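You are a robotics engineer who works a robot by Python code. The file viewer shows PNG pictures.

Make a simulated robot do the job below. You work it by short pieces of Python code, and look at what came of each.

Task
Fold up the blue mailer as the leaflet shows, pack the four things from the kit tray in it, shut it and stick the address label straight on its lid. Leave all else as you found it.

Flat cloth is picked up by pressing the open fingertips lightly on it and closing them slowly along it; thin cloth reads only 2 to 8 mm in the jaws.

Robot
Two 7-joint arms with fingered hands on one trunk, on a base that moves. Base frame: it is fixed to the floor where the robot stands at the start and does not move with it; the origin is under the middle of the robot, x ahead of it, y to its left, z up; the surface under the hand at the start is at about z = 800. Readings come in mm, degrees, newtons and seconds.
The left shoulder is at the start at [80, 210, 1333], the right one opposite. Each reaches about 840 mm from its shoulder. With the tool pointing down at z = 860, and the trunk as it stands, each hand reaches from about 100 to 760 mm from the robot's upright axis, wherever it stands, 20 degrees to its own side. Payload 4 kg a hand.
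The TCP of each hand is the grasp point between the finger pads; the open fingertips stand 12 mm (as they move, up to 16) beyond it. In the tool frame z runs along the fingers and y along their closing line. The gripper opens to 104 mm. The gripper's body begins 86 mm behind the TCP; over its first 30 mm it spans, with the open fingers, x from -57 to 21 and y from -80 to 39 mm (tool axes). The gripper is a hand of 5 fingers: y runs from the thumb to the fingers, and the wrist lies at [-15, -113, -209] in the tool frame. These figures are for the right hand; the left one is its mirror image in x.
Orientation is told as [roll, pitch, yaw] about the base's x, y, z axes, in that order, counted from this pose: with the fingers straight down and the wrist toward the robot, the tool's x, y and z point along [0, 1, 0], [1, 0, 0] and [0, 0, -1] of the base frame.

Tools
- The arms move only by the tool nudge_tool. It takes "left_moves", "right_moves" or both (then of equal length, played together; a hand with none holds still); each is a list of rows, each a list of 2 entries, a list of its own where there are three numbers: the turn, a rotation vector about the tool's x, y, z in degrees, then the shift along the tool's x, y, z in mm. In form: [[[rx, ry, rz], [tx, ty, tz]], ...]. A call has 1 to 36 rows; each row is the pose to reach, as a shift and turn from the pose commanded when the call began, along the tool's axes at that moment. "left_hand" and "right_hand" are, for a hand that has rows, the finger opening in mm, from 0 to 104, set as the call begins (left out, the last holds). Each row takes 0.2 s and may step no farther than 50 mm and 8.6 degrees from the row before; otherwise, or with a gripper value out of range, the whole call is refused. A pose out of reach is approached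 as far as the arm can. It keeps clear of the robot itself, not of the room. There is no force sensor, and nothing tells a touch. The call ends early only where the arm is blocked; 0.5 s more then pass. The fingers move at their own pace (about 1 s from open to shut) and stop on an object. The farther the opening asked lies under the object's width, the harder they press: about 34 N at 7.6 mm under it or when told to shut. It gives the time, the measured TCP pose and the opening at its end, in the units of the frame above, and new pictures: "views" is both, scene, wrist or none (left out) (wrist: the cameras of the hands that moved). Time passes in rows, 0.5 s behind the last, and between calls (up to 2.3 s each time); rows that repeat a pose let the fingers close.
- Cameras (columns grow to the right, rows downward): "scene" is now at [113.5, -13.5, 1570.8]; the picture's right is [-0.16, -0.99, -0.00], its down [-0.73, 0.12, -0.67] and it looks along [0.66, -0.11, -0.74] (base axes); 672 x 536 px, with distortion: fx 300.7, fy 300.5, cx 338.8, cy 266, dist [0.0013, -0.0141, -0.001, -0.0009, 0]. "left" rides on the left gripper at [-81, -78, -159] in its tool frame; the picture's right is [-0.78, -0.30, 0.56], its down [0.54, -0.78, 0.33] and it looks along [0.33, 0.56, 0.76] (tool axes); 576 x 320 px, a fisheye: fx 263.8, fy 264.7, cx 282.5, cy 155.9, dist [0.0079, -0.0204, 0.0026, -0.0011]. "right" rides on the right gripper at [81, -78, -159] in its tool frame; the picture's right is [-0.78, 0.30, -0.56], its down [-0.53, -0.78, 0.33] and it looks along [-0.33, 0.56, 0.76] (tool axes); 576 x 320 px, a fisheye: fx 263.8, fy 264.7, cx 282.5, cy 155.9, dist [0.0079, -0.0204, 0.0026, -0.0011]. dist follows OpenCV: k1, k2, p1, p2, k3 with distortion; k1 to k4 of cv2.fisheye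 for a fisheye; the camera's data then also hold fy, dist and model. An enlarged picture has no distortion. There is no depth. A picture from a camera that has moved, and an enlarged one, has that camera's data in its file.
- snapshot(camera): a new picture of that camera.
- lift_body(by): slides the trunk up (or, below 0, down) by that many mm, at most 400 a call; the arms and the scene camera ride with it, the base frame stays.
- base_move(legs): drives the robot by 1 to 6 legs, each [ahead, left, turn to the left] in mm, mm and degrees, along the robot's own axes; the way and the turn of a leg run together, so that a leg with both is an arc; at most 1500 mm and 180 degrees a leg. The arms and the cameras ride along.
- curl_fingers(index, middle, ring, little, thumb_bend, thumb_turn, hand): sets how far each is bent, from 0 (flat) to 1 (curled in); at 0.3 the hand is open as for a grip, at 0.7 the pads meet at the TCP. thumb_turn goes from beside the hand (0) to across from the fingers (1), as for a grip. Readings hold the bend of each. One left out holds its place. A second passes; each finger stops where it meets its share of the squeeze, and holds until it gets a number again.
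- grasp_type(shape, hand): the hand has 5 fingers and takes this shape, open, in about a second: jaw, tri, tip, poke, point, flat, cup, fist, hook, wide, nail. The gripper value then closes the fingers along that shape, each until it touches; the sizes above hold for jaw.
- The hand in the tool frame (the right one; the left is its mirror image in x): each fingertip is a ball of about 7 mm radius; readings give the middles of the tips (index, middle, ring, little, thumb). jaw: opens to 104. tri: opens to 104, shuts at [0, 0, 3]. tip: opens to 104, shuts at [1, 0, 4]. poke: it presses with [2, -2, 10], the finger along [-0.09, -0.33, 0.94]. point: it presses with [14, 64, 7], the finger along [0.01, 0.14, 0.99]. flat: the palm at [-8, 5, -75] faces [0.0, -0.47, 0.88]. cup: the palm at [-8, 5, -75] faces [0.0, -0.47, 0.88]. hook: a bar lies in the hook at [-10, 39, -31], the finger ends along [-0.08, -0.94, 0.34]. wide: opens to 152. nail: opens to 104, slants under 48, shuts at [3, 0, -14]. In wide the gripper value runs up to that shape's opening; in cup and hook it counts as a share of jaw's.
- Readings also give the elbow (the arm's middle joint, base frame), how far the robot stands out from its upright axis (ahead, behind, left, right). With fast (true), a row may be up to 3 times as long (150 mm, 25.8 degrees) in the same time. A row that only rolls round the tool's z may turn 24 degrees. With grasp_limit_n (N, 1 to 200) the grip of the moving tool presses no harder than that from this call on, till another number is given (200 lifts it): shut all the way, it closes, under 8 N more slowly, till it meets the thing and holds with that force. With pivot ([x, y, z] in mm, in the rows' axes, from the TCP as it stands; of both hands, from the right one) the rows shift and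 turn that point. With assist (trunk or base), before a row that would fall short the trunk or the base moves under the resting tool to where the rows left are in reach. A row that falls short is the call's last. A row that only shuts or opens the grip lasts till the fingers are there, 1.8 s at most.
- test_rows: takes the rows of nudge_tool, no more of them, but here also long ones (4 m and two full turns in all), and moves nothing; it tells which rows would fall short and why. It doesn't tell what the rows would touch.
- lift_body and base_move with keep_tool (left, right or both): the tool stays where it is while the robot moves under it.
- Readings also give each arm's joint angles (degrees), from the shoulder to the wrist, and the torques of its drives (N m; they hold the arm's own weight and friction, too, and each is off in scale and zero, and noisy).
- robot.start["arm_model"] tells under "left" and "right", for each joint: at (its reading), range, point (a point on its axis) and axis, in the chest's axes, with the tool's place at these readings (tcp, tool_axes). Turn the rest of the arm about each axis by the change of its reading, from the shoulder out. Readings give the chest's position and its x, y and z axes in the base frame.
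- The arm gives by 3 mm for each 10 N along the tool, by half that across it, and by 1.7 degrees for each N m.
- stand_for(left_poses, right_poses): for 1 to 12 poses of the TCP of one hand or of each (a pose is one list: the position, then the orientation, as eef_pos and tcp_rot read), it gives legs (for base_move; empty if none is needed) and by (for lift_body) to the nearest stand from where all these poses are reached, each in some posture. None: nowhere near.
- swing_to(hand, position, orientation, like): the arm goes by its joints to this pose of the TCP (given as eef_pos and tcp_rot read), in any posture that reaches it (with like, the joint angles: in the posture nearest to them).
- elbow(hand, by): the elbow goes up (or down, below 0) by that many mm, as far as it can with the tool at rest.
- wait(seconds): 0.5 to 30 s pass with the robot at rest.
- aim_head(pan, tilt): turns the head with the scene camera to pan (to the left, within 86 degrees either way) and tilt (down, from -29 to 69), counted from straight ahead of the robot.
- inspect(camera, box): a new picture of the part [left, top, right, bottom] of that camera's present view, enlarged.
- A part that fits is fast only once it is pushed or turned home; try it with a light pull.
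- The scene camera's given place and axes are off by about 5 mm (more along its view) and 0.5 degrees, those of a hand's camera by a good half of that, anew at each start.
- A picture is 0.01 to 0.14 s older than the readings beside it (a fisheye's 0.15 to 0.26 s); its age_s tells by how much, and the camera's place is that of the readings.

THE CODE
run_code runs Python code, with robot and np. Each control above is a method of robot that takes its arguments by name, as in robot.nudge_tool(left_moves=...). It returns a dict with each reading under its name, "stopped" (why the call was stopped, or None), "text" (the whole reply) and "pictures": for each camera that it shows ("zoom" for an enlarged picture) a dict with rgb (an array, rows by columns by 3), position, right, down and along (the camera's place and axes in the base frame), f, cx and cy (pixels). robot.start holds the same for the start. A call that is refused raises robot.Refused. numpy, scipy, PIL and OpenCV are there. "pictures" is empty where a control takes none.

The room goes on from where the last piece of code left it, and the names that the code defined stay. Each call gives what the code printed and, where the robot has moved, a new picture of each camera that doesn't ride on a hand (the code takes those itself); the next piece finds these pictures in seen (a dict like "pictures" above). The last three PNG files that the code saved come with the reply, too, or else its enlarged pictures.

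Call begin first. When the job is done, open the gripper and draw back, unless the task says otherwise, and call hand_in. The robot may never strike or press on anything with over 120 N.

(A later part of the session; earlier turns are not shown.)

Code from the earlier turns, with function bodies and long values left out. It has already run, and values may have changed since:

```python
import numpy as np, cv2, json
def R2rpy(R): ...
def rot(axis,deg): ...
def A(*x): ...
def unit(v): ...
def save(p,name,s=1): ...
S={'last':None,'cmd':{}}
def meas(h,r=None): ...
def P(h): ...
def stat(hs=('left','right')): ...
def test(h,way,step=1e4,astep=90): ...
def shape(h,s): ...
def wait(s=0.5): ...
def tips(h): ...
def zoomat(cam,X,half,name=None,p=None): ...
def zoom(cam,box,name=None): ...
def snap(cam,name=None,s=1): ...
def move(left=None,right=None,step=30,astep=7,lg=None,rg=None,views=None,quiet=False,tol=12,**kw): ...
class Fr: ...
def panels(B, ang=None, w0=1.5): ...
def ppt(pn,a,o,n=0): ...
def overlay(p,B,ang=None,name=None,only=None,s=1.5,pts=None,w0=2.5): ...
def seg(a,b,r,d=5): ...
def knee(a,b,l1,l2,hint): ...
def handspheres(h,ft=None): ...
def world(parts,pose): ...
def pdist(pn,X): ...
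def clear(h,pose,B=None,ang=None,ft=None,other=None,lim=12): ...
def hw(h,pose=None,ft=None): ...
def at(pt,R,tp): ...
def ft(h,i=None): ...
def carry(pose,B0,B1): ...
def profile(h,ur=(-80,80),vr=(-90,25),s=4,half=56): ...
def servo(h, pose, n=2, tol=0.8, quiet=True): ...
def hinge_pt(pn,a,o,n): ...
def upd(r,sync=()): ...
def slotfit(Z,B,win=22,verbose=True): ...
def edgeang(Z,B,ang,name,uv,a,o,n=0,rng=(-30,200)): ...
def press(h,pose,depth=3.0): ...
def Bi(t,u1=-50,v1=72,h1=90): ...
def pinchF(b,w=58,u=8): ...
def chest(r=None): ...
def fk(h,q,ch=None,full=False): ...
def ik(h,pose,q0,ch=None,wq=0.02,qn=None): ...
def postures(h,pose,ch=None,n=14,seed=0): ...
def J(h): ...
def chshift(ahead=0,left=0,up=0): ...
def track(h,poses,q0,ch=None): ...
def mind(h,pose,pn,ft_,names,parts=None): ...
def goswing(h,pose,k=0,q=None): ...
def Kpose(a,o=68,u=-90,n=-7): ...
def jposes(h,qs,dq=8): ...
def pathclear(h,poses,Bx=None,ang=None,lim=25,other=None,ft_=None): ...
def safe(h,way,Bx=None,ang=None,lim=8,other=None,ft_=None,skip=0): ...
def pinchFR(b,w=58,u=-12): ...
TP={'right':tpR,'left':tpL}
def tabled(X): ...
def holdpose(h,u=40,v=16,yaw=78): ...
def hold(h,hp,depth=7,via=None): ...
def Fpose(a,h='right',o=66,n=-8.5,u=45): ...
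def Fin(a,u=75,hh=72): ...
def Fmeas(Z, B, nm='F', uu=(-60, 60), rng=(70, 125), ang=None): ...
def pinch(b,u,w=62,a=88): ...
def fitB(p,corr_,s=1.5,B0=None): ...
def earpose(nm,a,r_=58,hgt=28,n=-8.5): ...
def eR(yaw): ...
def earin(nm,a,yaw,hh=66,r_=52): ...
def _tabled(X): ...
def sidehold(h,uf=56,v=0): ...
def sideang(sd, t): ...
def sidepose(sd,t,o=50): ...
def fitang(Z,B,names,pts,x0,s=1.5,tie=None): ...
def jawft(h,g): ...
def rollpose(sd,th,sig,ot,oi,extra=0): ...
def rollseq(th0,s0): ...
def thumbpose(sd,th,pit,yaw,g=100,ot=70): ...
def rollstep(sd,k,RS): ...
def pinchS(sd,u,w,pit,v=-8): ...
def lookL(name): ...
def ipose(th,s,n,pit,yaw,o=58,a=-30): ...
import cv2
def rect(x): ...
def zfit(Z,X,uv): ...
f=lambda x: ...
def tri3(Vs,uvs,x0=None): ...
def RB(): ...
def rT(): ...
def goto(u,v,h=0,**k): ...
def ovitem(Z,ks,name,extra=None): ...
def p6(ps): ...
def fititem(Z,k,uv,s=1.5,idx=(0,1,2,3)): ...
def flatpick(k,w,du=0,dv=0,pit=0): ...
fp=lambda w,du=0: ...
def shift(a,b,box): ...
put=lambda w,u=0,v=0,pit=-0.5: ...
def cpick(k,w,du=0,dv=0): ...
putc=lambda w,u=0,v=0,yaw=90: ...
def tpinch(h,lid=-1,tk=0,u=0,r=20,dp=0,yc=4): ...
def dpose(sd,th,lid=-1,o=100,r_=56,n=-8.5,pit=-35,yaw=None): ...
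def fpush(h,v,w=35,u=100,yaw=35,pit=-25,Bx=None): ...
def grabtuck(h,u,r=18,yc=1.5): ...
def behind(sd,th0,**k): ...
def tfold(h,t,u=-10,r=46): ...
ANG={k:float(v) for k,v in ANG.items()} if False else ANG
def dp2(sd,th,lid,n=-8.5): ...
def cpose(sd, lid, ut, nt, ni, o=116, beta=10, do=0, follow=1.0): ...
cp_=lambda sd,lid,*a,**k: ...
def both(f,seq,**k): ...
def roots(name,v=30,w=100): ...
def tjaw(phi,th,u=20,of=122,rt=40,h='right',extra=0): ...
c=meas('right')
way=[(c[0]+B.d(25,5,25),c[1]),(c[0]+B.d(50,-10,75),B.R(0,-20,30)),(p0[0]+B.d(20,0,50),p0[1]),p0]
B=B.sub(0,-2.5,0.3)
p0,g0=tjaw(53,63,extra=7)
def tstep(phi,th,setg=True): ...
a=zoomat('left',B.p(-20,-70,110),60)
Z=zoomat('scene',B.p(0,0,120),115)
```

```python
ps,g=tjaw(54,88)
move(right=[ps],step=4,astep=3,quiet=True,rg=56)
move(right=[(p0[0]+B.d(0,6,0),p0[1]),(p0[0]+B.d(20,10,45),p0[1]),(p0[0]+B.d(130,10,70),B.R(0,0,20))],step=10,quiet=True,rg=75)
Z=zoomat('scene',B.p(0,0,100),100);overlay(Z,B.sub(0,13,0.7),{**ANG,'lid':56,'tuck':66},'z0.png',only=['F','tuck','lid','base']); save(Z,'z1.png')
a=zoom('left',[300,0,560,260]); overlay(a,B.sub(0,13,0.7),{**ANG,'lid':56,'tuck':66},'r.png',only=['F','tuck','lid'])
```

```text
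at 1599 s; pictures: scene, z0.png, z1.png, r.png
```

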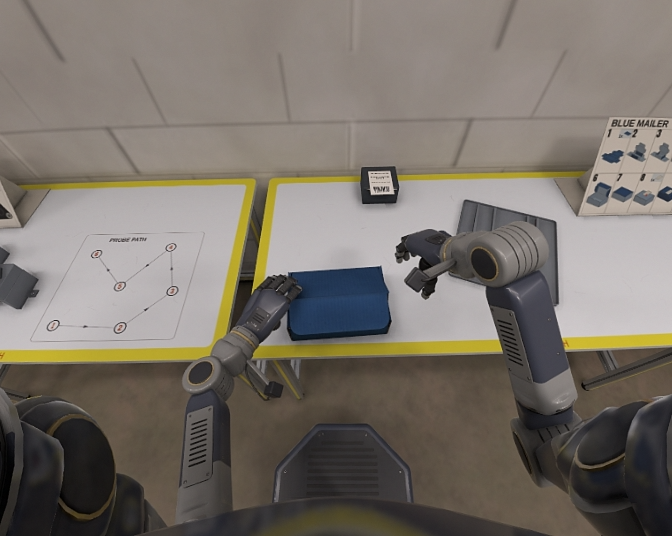

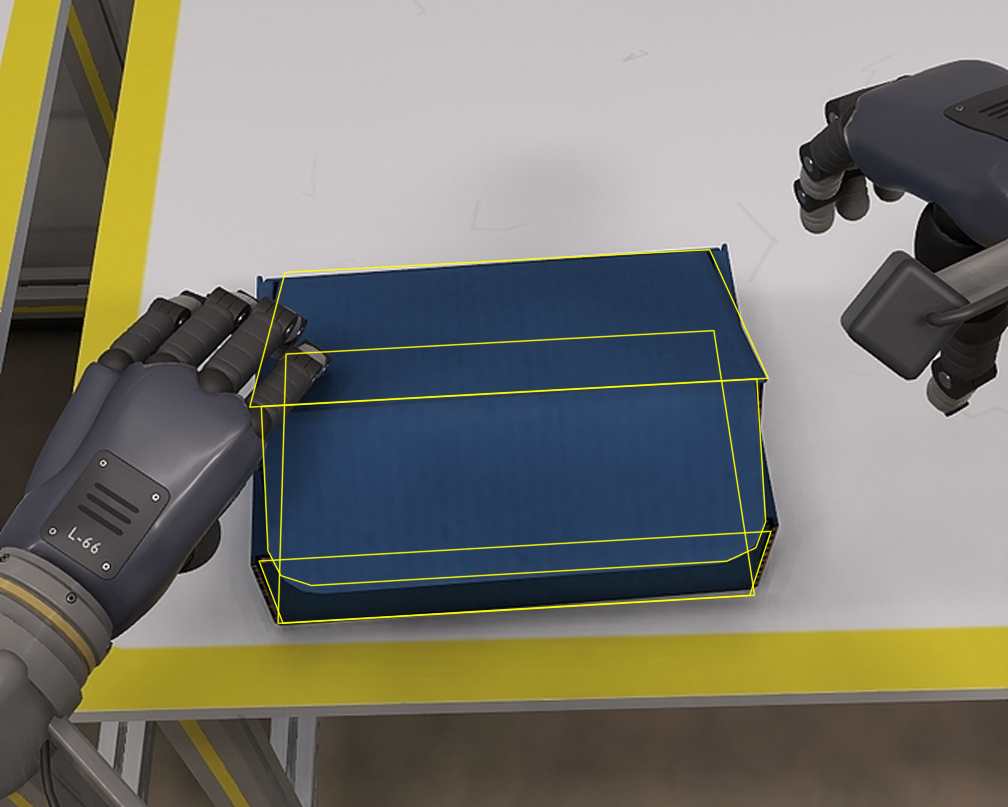

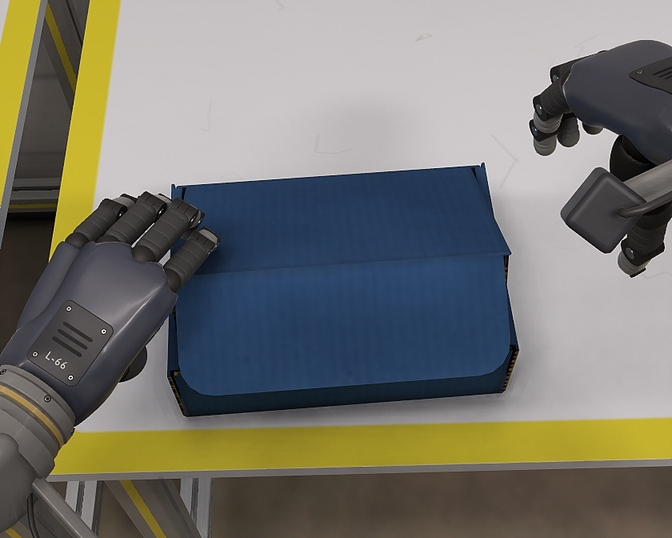

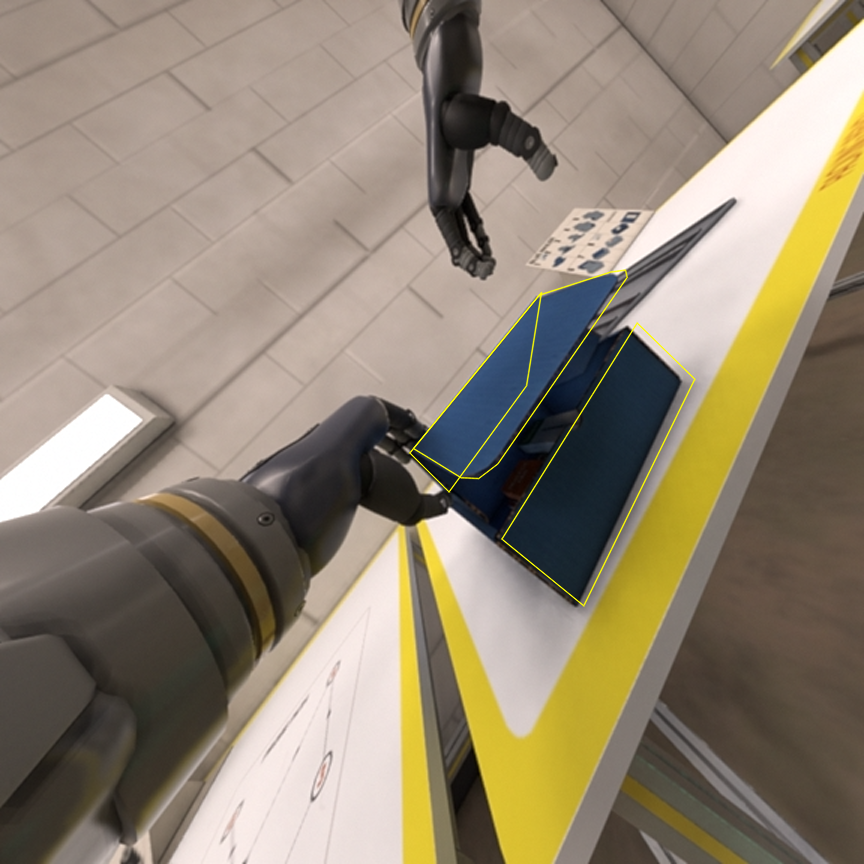

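```python
B=fitB(Z,[((-121,-81.5,84),(259,556)),((121,-81.5,84),(771,527)),((-122,-82,0),(278,624)),((122,-82,0),(754,590)),((-125,80,88),(259,277)),((125,80,88),(725,244))])
ANG.update(lid=57,tuck=68)
overlay(Z,B,ANG,'z0.png',only=['F','tuck','lid','L','R'])
K_=dict(of=78,rt=53,u=10)
for phi,th,ex in ((57,68,8),(57,68,0),(57,82,0),(57,96,0),(57,108,0),(61,108,0),(65,107,0)):
    ps,g=tjaw(phi,th,extra=ex,**K_); pn=panels(B,{'lid':phi,'tuck':th})
    print(phi,th,B.inv(ps[0]),R2rpy(ps[1]),round(g,1),'tip',B.inv(ppt(pn['tuck'],0,78))[1:],clear('right',ps,B,{**ANG,'lid':phi,'tuck':th},ft=jawft('right',min(g,104)),other=hw('left'),lim=8))
```

```text
fit res [-0.2  3.2  0.7 -0.2 -1.8  1.2  2.2  1.2  0.8 -3.7 -1.8 -1.7] Fr(T u=1.8 v=122.9 h=2.91)
57 68 [ 10.  -37.3 152.3] [ 0.   6.4 -4.1] 113.1 tip [-112.5  128.1] middle/lid:5 thumb/tuck:6 index/lid:6
57 68 [ 10.  -37.3 145.6] [ 0.   6.9 -4.1] 104.3 tip [-112.5  128.1] middle/lid:-1 index/lid:-0 thumb/tuck:1 ring/lid:3
57 82 [ 10.  -34.2 140.1] [ 0.   1.6 -4.1] 96.6 tip [-100.1  113.8] middle/lid:-1 index/lid:-0 thumb/tuck:1 ring/lid:3
57 96 [ 10.  -29.8 135.4] [-0.  -3.4 -4.1] 87.4 tip [-84.5 102.9] middle/lid:-1 index/lid:-0 thumb/tuck:0 ring/lid:3
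57 108 [ 10.  -25.2 132.5] [-0.  -7.3 -4.1] 78.4 tip [-69.4  96.7] middle/lid:-1 index/lid:-0 thumb/tuck:0 ring/lid:3
61 108 [ 10.  -28.3 124.9] [ -0.  -11.3  -4.1] 78.4 tip [-69.9  86.2] middle/lid:-1 index/lid:-0 thumb/tuck:0 ring/lid:3
65 107 [ 10.  -31.3 117.3] [ -0.  -15.   -4.1] 79.2 tip [-71.   75.8] middle/lid:-1 index/lid:-0 thumb/tuck:0 ring/lid:3
at 1599 s; pictures: z0.png
```

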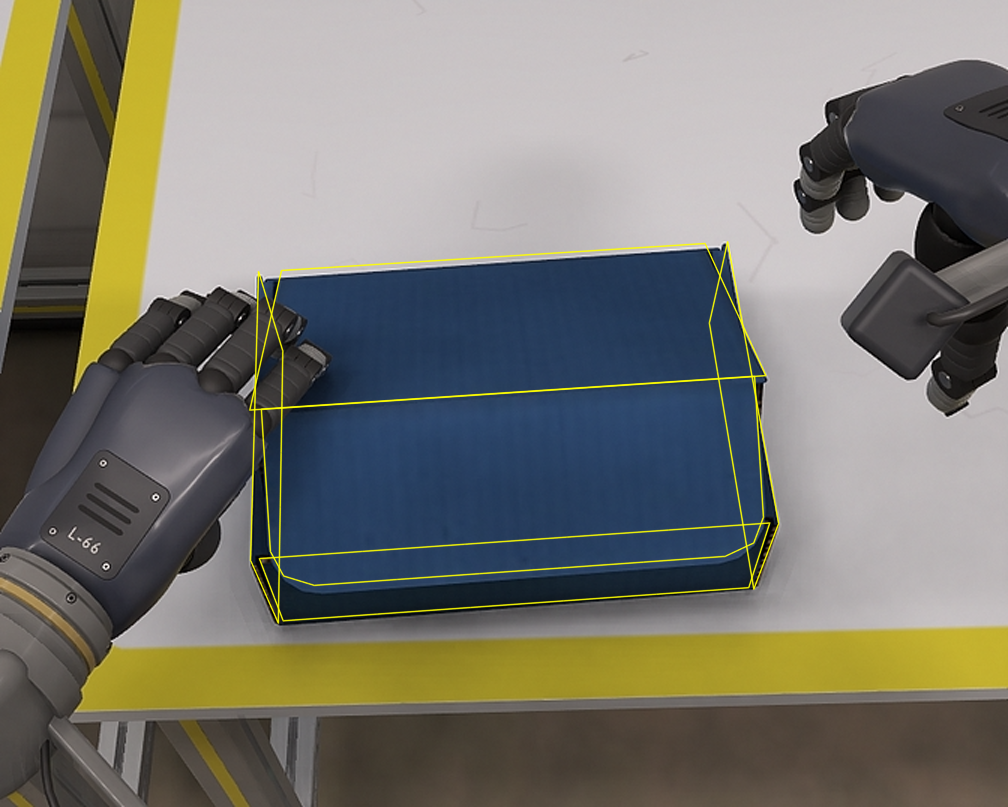

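```python
ANG.update(K=91,lid=55,tuck=68)
from scipy.optimize import brentq
def tj(phi,th,g=82,extra=0):
    rt=np.interp(th,[68,108],[46,54])
    of=brentq(lambda o:tjaw(phi,th,u=5,of=o,rt=rt,extra=extra)[1]-g,30,150)
    return tjaw(phi,th,u=5,of=of,rt=rt,extra=extra)[0],of
for q in ((55,68),(55,88),(55,108),(59,108),(63,107)): print(q,round(tj(*q)[1]),B.inv(ppt(panels(B,{'lid':q[0],'tuck':q[1]})['tuck'],0,78))[1:])
e=tj(55,68)[0]
way=[(e[0]+B.d(0,0,50),e[1]),(e[0]+B.d(0,0,10),e[1])]
print([clear('right',w,B,ANG,ft=jawft('right',82),other=hw('left'),lim=8) for w in way]); print(test('right',way+[tj(55,108)[0],tj(63,107)[0]],astep=30))
move(right=way[:1],rg=82,step=18,quiet=True); move(right=way[1:],step=10,quiet=True); servo('right',way[1])
move(right=[tj(55,th)[0] for th in (68,78,88,98)],step=3,astep=2,quiet=True)
print(B.inv(tips('right'))[[1,4]],'err',B.inv(meas('right')[0])-B.inv(P('right')))
a=zoomat('left',B.p(-20,-70,110),90); overlay(a,B,{**ANG,'lid':55,'tuck':98},'r.png',only=['F','tuck','lid'])
Z=zoomat('scene',B.p(0,0,100),100);overlay(Z,B,{**ANG,'lid':55,'tuck':98},'z0.png',only=['F','tuck','lid'])
```

```text
(55, 68) 97 [-115.4  128.1]
(55, 88) 89 [-96.6 108.6]
(55, 108) 74 [-72.3  96.7]
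(59, 108) 74 [-72.8  86.2]
(63, 107) 75 [-73.9  75.8]
['', 'middle/lid:7']
every row is in reach
right fingertips at the last pose, as now bent (base frame): [[583.0, -136.0, 924.0], [582.0, -153.0, 924.0], [580.0, -170.0, 928.0], [576.0, -184.0, 941.0], [495.0, -136.0, 903.0]]
[[ 15.   12.5 138.8]
 [  6.  -82.9 131.4]] err [-0.3 -1.   1.7]
at 1607 s; pictures: scene, r.png, z0.png
```

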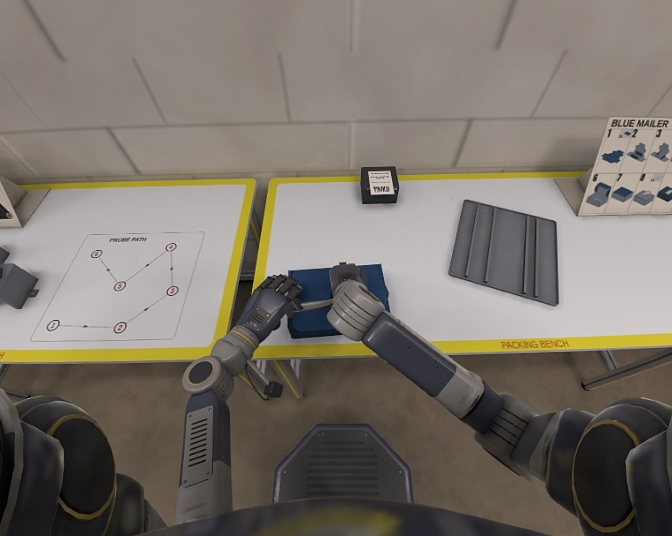

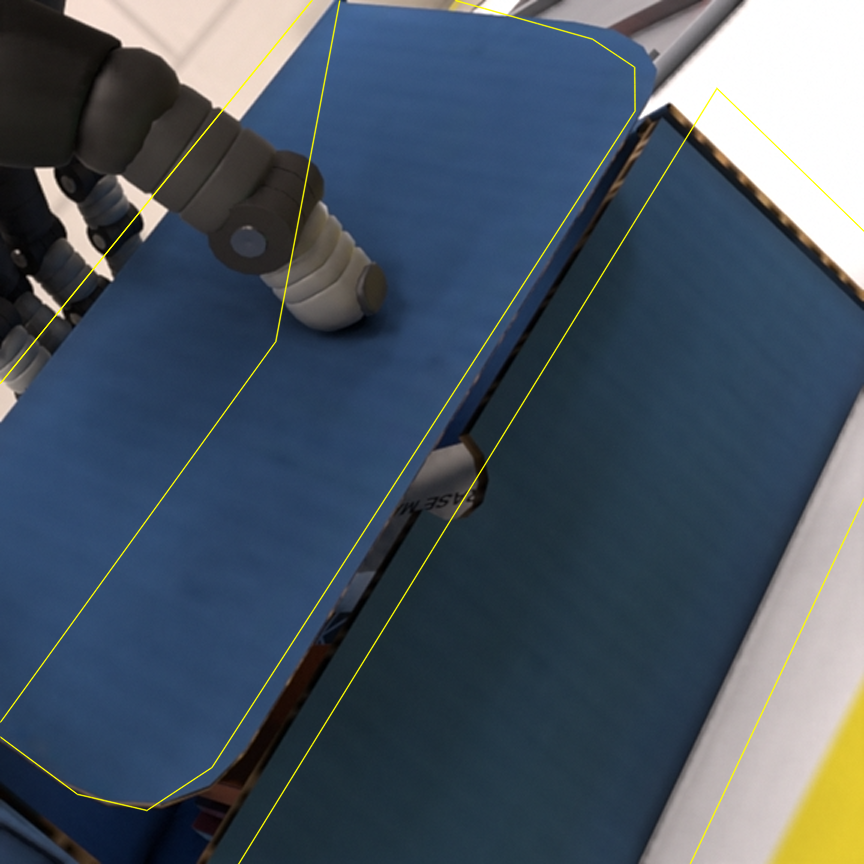

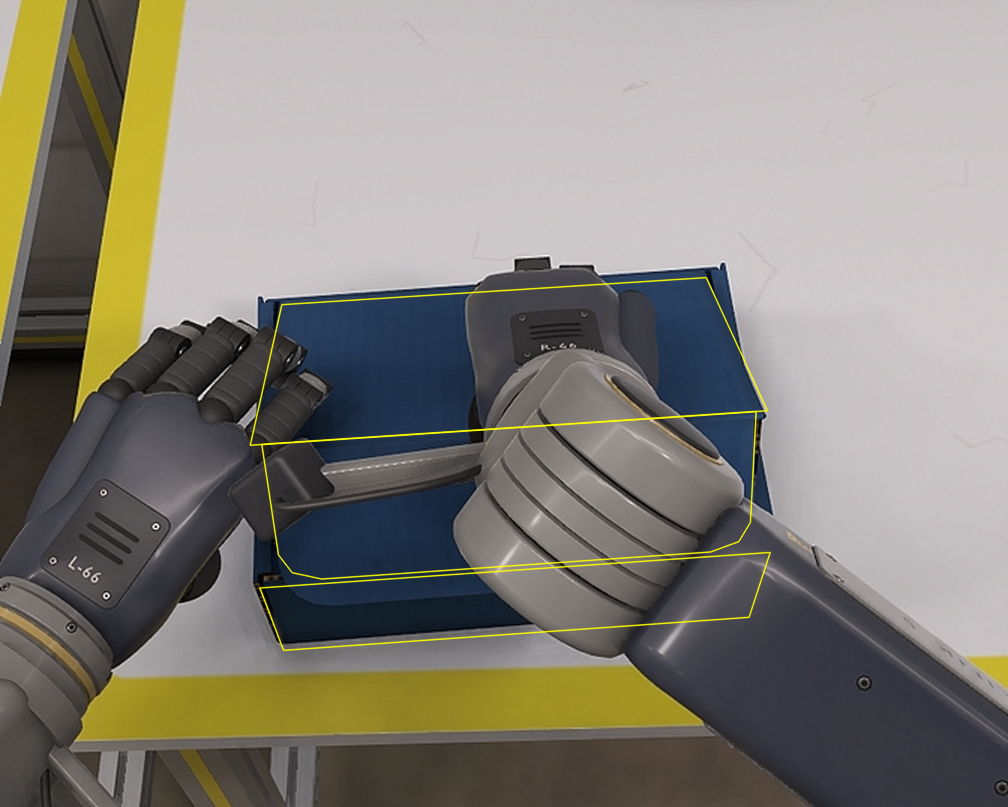

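```python
B=B.sub(0,5.5,0)
ANG.update(lid=57.5,tuck=86)
c=meas('left')
w1=[(c[0]+B.d(-30,0,18),c[1]),(c[0]+B.d(-90,10,60),B.R(0,-25,-55))]
print([clear('left',w,B,ANG,other=hw('right'),lim=8) for w in w1]); t_=test('left',w1,astep=30); print(t_); assert 'every row' in t_
move(left=w1[:1],step=8,quiet=True); move(left=w1[1:],step=16,quiet=True)
shape('left','point')
Z=zoomat('scene',B.p(0,0,100),100);overlay(Z,B,ANG,'z0.png',only=['F','tuck','lid','L'])
a=zoom('right',[120,60,400,320]); overlay(a,B,ANG,'r.png',only=['F','tuck','lid'])
def brace(v,w=50,u=-12,yaw=-78,pit=-14): return at(B.p(u,v,w),B.R(0,pit,yaw),TP['left'])
w2=[brace(100,170,-150),brace(104,125),brace(102),brace(90)]
print([clear('left',w,B,ANG,other=hw('right'),lim=12) for w in w2]); print(test('left',w2,astep=30)); stat()
```

```text
['', '']
every row is in reach
left fingertips at the last pose, as now bent (base frame): [[570.0, 37.0, 1013.0], [584.0, 45.0, 1013.0], [598.0, 54.0, 1016.0], [610.0, 65.0, 1029.0], [548.0, 84.0, 990.0]]
['', '', 'thumb/K:-13 thumb/lid:-13 thumb/DL:1 thumb/Li:5 thumb/Ls:5 index/K:7 index/lid:7', 'thumb/lid:-16 thumb/K:-8 index/K:-4 index/lid:-4 thumb/DL:-3 thumb/Li:4 thumb/Ls:4']
every row is in reach
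left fingertips at the last pose, as now bent (base frame): [[666.0, -133.0, 850.0], [679.0, -49.0, 883.0], [693.0, -43.0, 887.0], [705.0, -41.0, 891.0], [656.0, -99.0, 870.0]]
left pos [ 562.    64.7 1007.3] rpy [  0.1 -25.2 -59.1] err [-1.1  1.2  1.9] 0.2 grip 0.0 J [26, 5, 8, 104, 61, -94, -71] elb [223, 116, 1030]
right pos [ 536.8 -138.6  939.7] rpy [-0.1 -5.1 -4.1] err [-1.1  0.8  3.1] 0.1 grip 82.2 J [23, 16, -75, 101, -16, -77, 50] elb [210, -358, 1042]
t 1611.9 stopped None
at 1612 s; pictures: scene, z0.png, r.png
```

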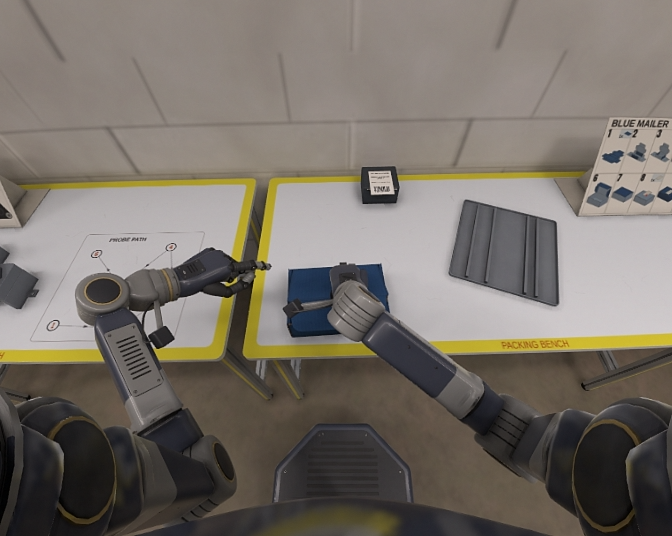

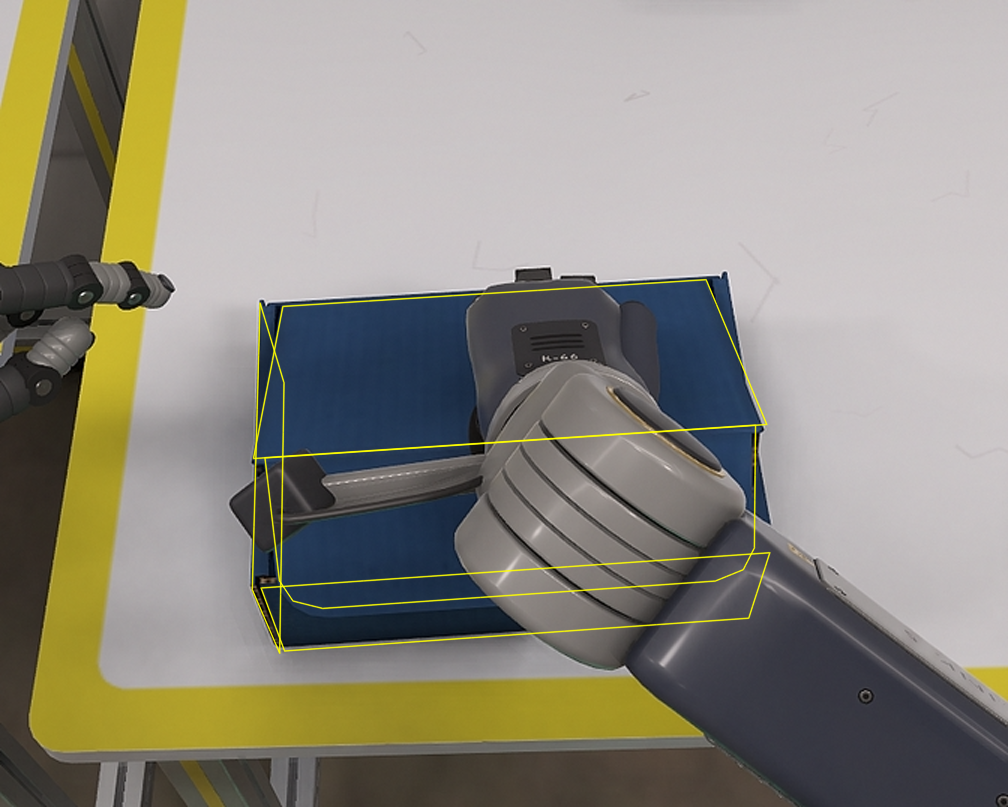

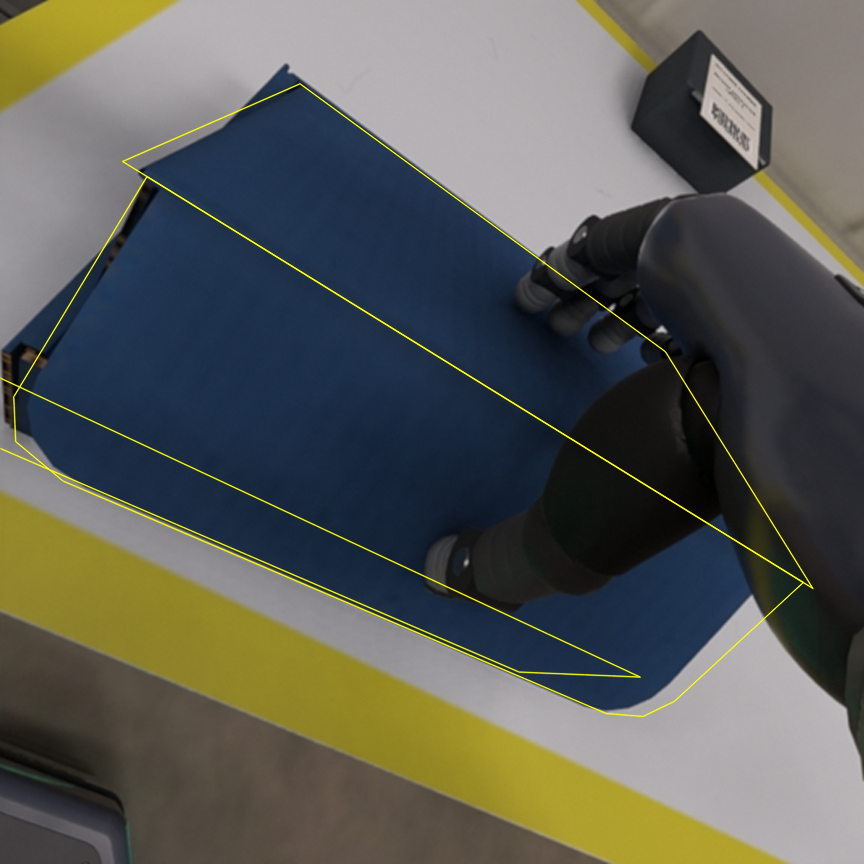

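```python
shape('left','jaw'); move(left=[None]*3,lg=50,quiet=True)
def brace(v,w=55,u=12,yaw=-90,pit=-5,roll=0): return at(B.p(u,v,w),B.R(0,pit,yaw)@rot([0,1,0],roll),jawft('left',50)[0])
for yaw,roll,w in ((-90,0,55),(-86,0,60),(-90,8,62),(-90,-8,62),(-82,0,65)):
    e=brace(90,w,yaw=yaw,roll=roll); print(yaw,roll,B.inv(e[0]+e[1]@A(15,-113,-209)),clear('left',e,B,ANG,other=hw('right'),lim=10),'|',test('left',[brace(100,170,-150,yaw=yaw,roll=roll),brace(102,125,yaw=yaw,roll=roll),brace(100,w,yaw=yaw,roll=roll)],astep=30)[:90])
```

```text
-90 0 [-151.   111.   254.1] index/K:-1 index/lid:-1 thumb/K:1 thumb/lid:1 | every row is in reach
left fingertips at the last pose, as now bent (base frame): [[675.0,
-86 0 [-152.    99.6  259.1] thumb/K:-3 thumb/lid:-3 index/K:-1 index/lid:-1 | every row is in reach
left fingertips at the last pose, as now bent (base frame): [[675.0,
-90 8 [-151.    81.2  261.9] index/K:-4 index/lid:-4 thumb/K:-2 thumb/lid:-2 | every row is in reach
left fingertips at the last pose, as now bent (base frame): [[675.0,
-90 -8 [-150.5  140.4  256.1] index/K:2 index/lid:2 thumb/K:6 thumb/lid:6 | every row is in reach
left fingertips at the last pose, as now bent (base frame): [[675.0,
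-82 0 [-152.3   88.1  264.1] thumb/K:-7 thumb/lid:-7 index/K:0 index/lid:0 | every row is in reach
left fingertips at the last pose, as now bent (base frame): [[675.0,
at 1615 s; pictures: scene
```

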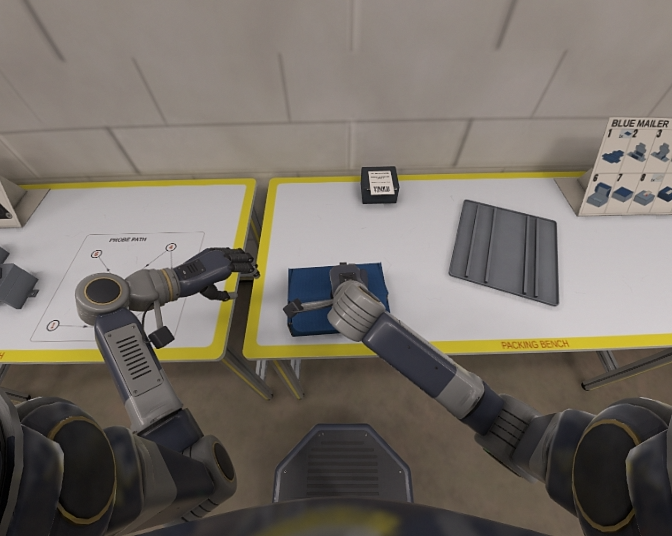

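```python
w2=[brace(100,170,-150),brace(102,125),brace(101,55)]
safe('left',w2,B,ANG,lim=5,other=hw('right'))
move(left=w2,step=16,quiet=True); servo('left',w2[-1],n=1)
move(left=[brace(89.5,55)],step=3,quiet=True)
print(B.inv(tips('left'))[[0,4]]); stat()
Z=zoomat('scene',B.p(0,0,100),100);overlay(Z,B,ANG,'z0.png',only=['F','tuck','lid','L'])
move(right=[tj(56,th)[0] for th in (92,100,108)],step=3,astep=2,quiet=True)
print(B.inv(tips('right'))[[1,4]],'err',B.inv(meas('right')[0])-B.inv(P('right')))
Z=zoomat('scene',B.p(0,0,100),100);overlay(Z,B,{**ANG,'lid':56,'tuck':108},'z1.png',only=['F','tuck','lid','L'])
a=zoom('right',[90,60,370,320]); save(a,'r.png')
```

```text
[[ 10.4  94.7  54.7]
 [-53.8  98.   50.7]]
left pos [ 677.2 -123.   856.1] rpy [  0.   -4.8 -93.7] err [3.2 1.  0.4] 0.5 grip 49.0 J [-2, 44, -8, 33, 49, -73, -91] elb [411, 85, 1103]
right pos [ 536.6 -139.2  938.2] rpy [-0.1 -5.1 -4.1] err [-1.3  0.2  1.6] 0.1 grip 82.9 J [23, 16, -75, 101, -17, -77, 50] elb [211, -356, 1043]
t 1622.0 stopped None
[[ 15.8  18.1 133.1]
 [  6.  -78.3 122.4]] err [ 0.5 -1.8  2.3]
at 1624 s; pictures: scene, z0.png, z1.png, r.png
```

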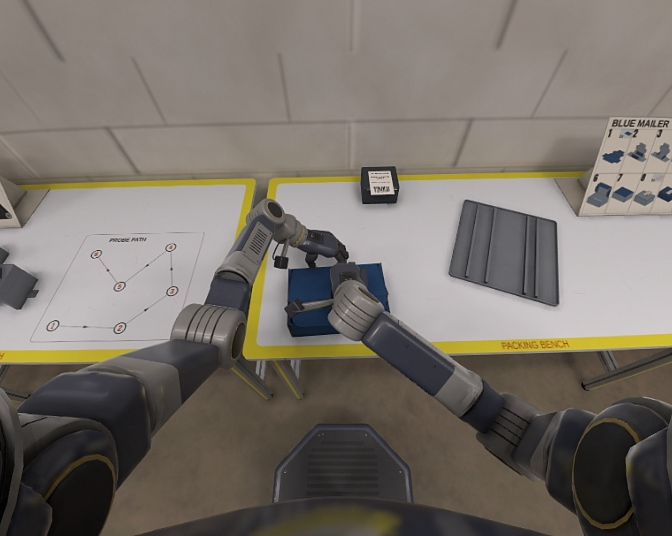

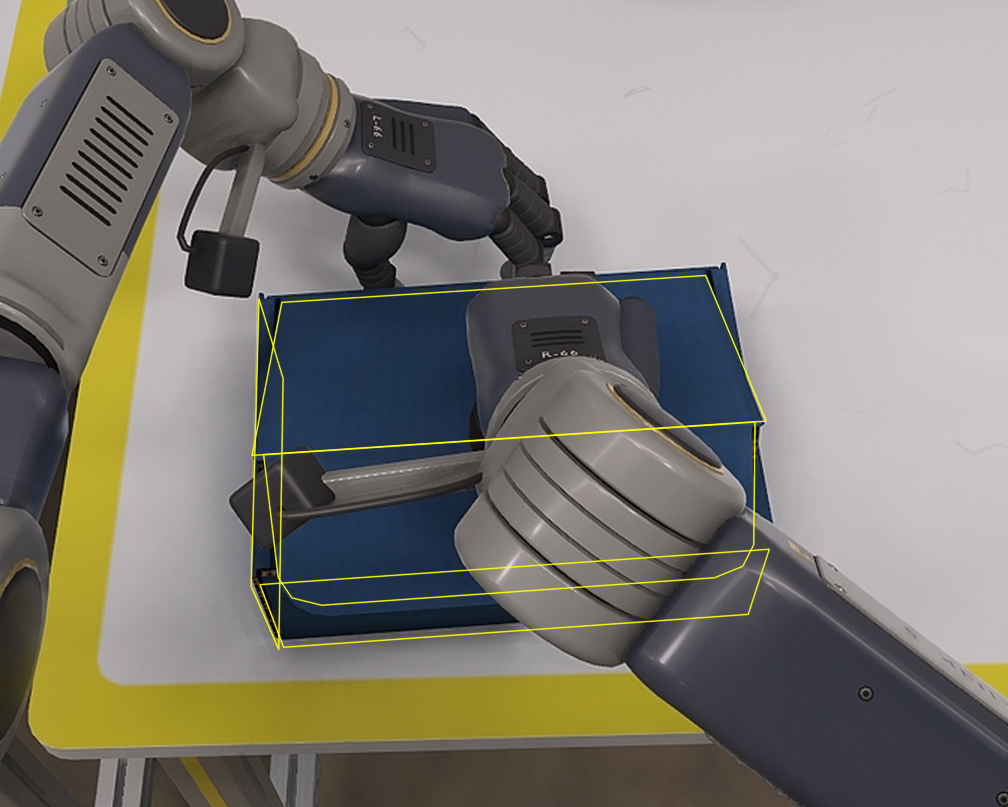

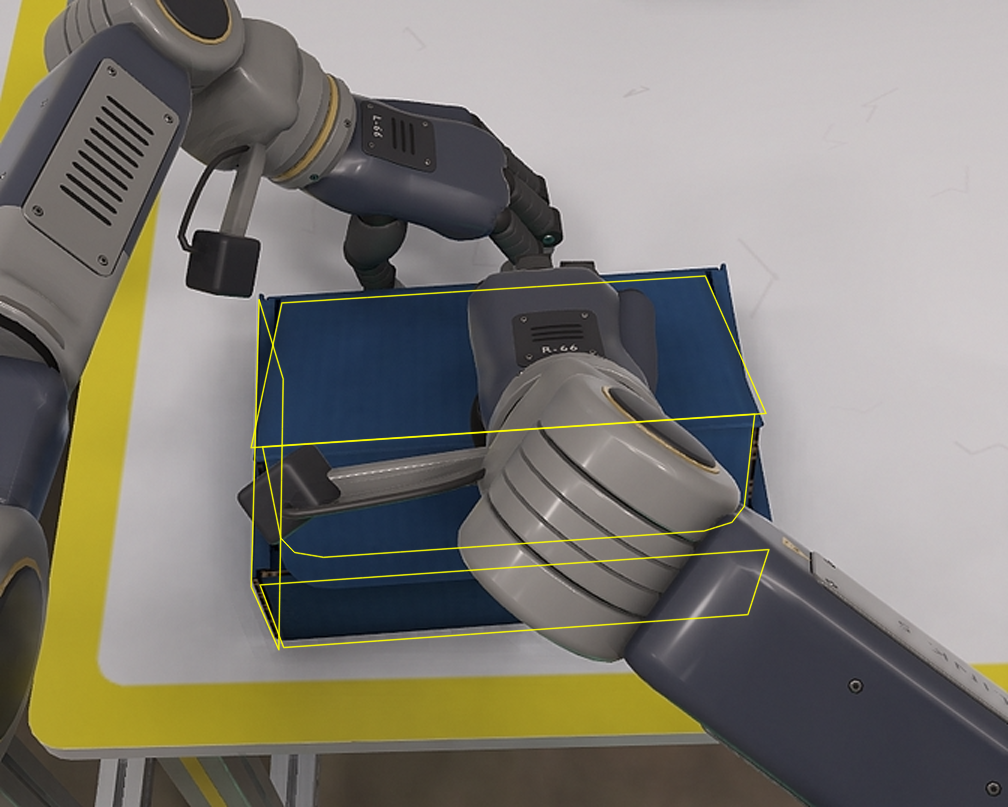

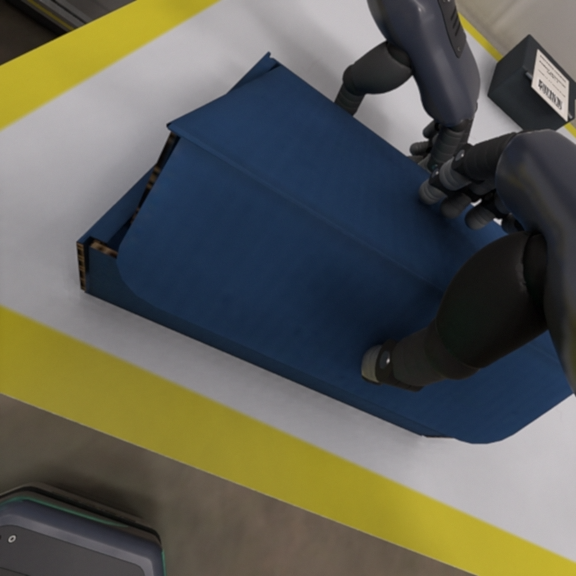

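```python
Z=zoomat('scene',B.p(0,0,100),100); save(cv2.resize(np.asarray(Z['rgb']),None,fx=1.5,fy=1.5,interpolation=cv2.INTER_CUBIC),'z0.png')
Z2=zoomat('scene',B.p(-85,-75,95),30,'z1.png')
a=zoom('right',[115,150,235,260]); save(a,'r.png')
```

```text
at 1624 s; pictures: z0.png, z1.png, r.png
```

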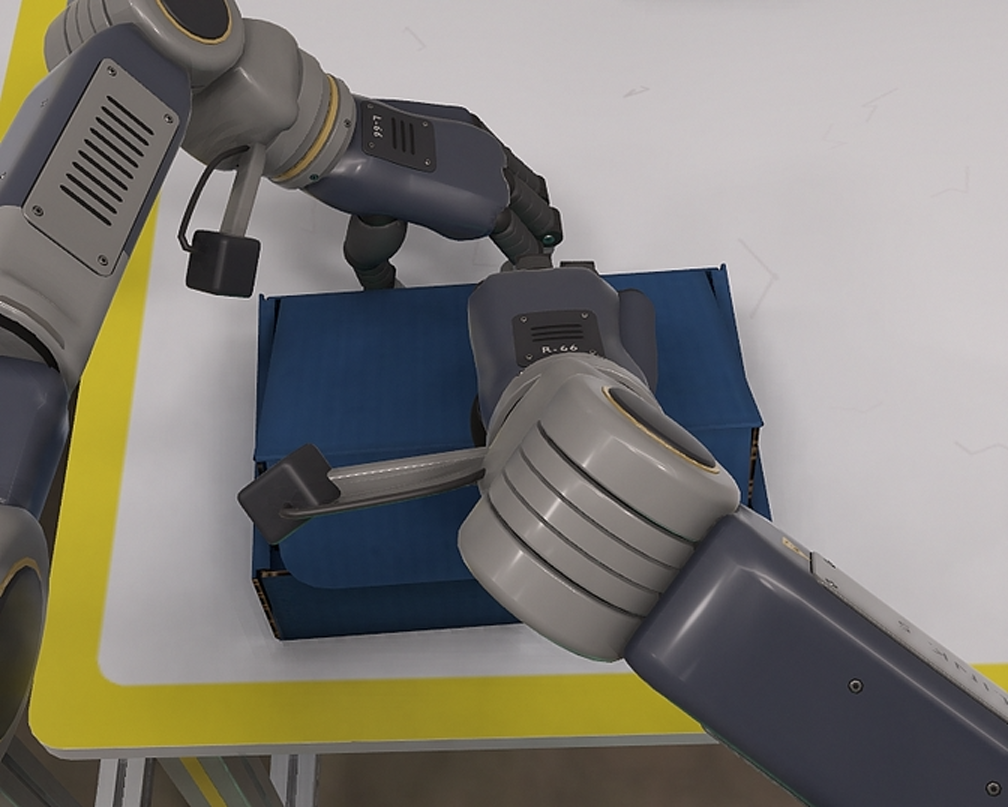

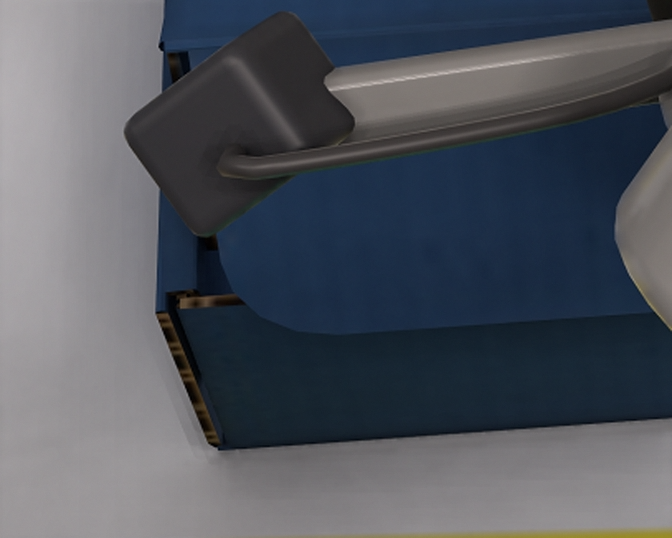

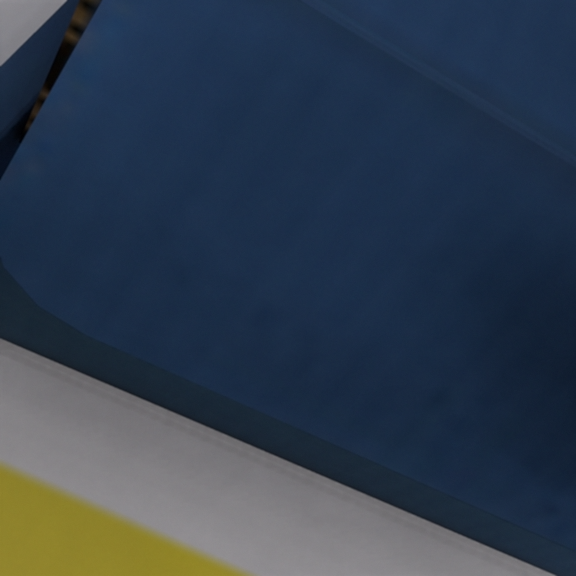

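```python
B=B.sub(0,3,0)
c=(P('right').copy(),meas('right')[1])
way=[(c[0]+B.d(0,-12,14),c[1]),(c[0]+B.d(0,-22,45),c[1]),(c[0]+B.d(10,-25,95),c[1]),(c[0]+B.d(150,-25,110),B.R(0,0,15))]
print([clear('right',w,None,None,other=hw('left'),lim=10) for w in way])
move(right=way[:2],step=5,quiet=True); move(right=way[2:],step=16,quiet=True)
Z=zoomat('scene',B.p(0,0,100),100);overlay(Z,B,{**ANG,'lid':52,'tuck':68},'z1.png',only=['F','tuck','lid','L','R'])
a=snap('right'); overlay(a,B,{**ANG,'lid':52,'tuck':68},'r.png',only=['F','tuck','lid','L','R'])
```

```text
['', '', '', '']
at 1630 s; pictures: scene, z1.png, r.png
```

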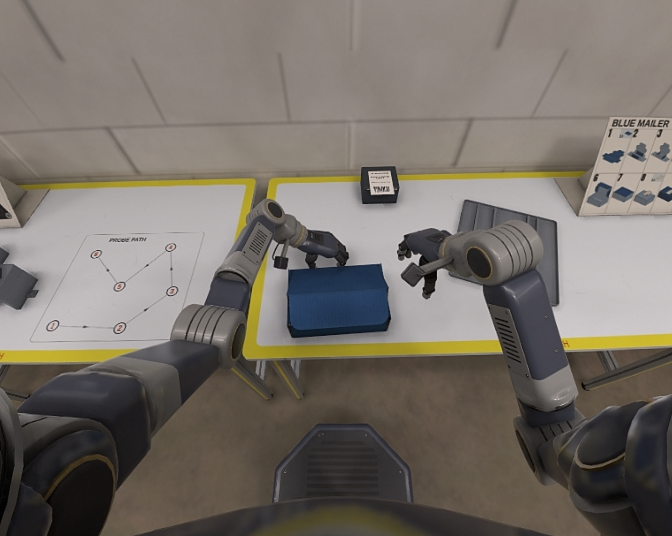

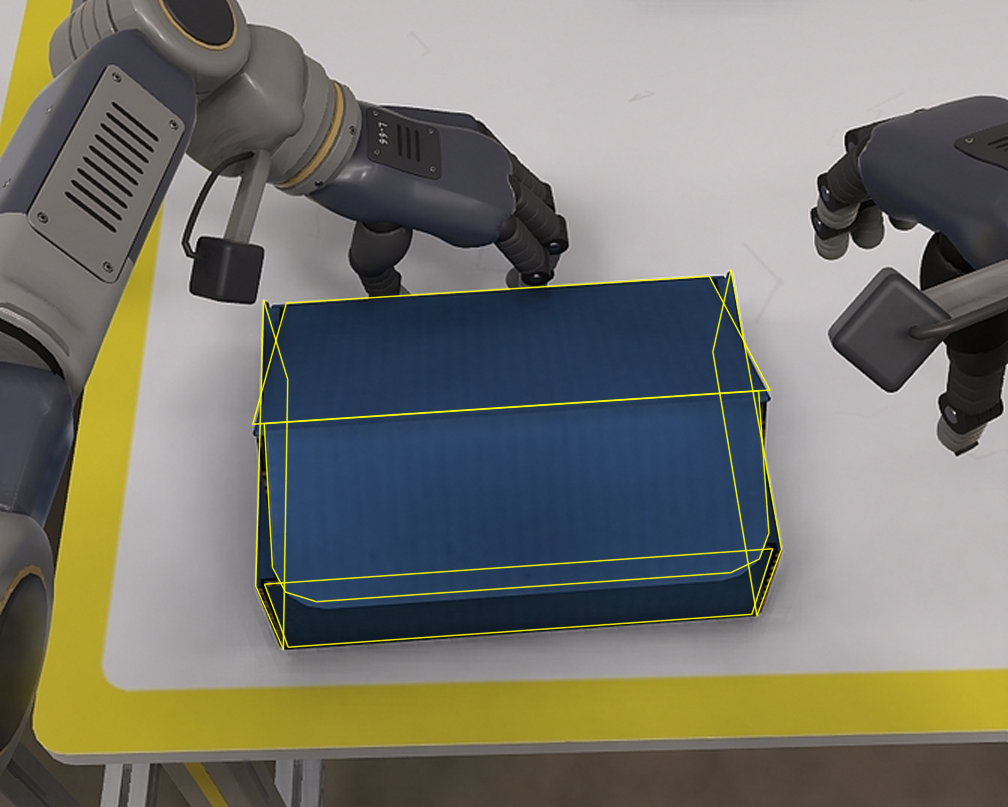

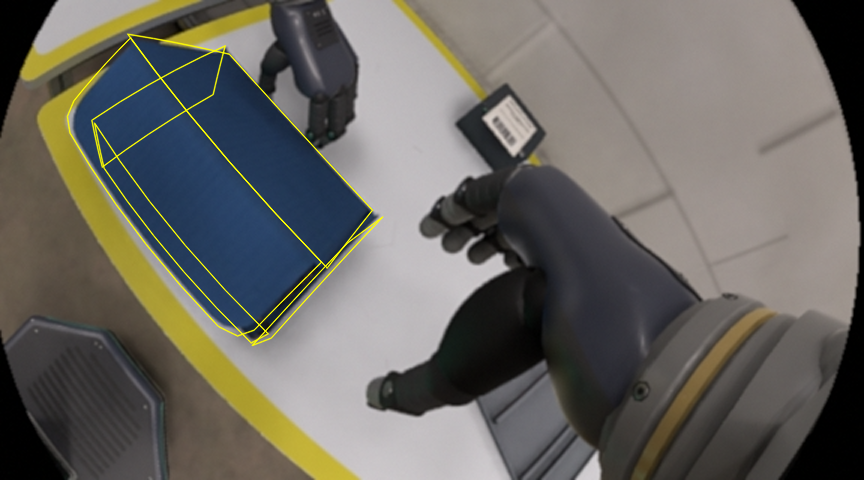

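```python
ANG.update(lid=53.5,tuck=70)
def tj2(phi,th,rt=49,g=62,fe=0,te=0,u=5):
    pn=panels(B,{'lid':phi,'tuck':th}); a=ppt(pn['tuck'],u,rt,-9-te)
    of=brentq(lambda o:np.linalg.norm(ppt(pn['lid'],u,o,-9.5-fe)-a)-15-g,30,175)
    c=ppt(pn['lid'],u,of,-9.5-fe); y=unit(c-a); x=B.d(-1,0,0); R=np.c_[x,y,np.cross(x,y)]
    return ((a+c)/2-3.3*R[:,2],R),of
seq=[(53.5,70,50,62,12,8),(53.5,70,50,62,12),(53,80,50,62,12),(52,89,49,62,12),(50,98,48,62,12),(47.5,108,47,62,12)]
for q in seq+[(50,108,47,62,0),(60,108,48,62,0),(65,107,48,62,0)]:
    ps,of=tj2(*q); print(q[:2],round(of),R2rpy(ps[1]),B.inv(ppt(panels(B,{'lid':q[0],'tuck':q[1]})['tuck'],0,78))[1:],clear('right',ps,B,{**ANG,'lid':q[0],'tuck':q[1]},ft=jawft('right',62),other=hw('left'),lim=8))
e=tj2(*seq[0])[0]; way=[(e[0]+B.d(0,0,45),e[1]),e]
t_=test('right',way+[tj2(*q)[0] for q in seq[1:]],astep=30); print(t_[:100]); assert 'every row' in t_
move(right=way[:1],rg=62,step=18,quiet=True); move(right=way[1:],step=10,quiet=True); servo('right',e)
move(right=[tj2(*q)[0] for q in seq[1:]],step=3,astep=2,quiet=True)
print(B.inv(tips('right'))[[1,4]],'err',B.inv(meas('right')[0])-B.inv(P('right')))
Z=zoomat('scene',B.p(0,0,100),100);overlay(Z,B,{**ANG,'lid':47.5,'tuck':108},'z1.png',only=['F','tuck','lid','L'])
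a=zoom('right',[90,60,370,320]); save(a,'r.png')
```

```text
(53.5, 70) 144 [ -0.  -19.   -4.1] [-112.7  130.9] 
(53.5, 70) 141 [ -0.  -22.7  -4.1] [-112.7  130.9] thumb/tuck:0
(53, 80) 140 [  0.  -27.9  -4.1] [-103.8  122. ] thumb/tuck:0
(52, 89) 135 [  0.  -29.   -4.1] [-94.1 116.9] thumb/tuck:0
(50, 98) 127 [ -0.  -26.9  -4.1] [-82.9 115.8] thumb/tuck:0
(47.5, 108) 116 [  0.  -22.1  -4.1] [-69.4 116.3] thumb/tuck:0
(50, 108) 98 [-0.  -8.7 -4.1] [-70.6 109.8] middle/lid:0 thumb/tuck:0 index/lid:1 ring/lid:4
(60, 108) 99 [ -0.  -19.8  -4.1] [-72.8  83.6] middle/lid:0 thumb/tuck:0 index/lid:1 ring/lid:4
(65, 107) 100 [ -0.  -24.9  -4.1] [-73.5  70.5] middle/lid:0 thumb/tuck:0 index/lid:1 ring/lid:4
every row is in reach
right fingertips at the last pose, as now bent (base frame): [[594.0, -138.0, 
[[ 17.6   3.9 174.9]
 [  5.8 -66.2 146.1]] err [ 1.2 -1.1 -0.7]
at 1638 s; pictures: scene, z1.png, r.png
```

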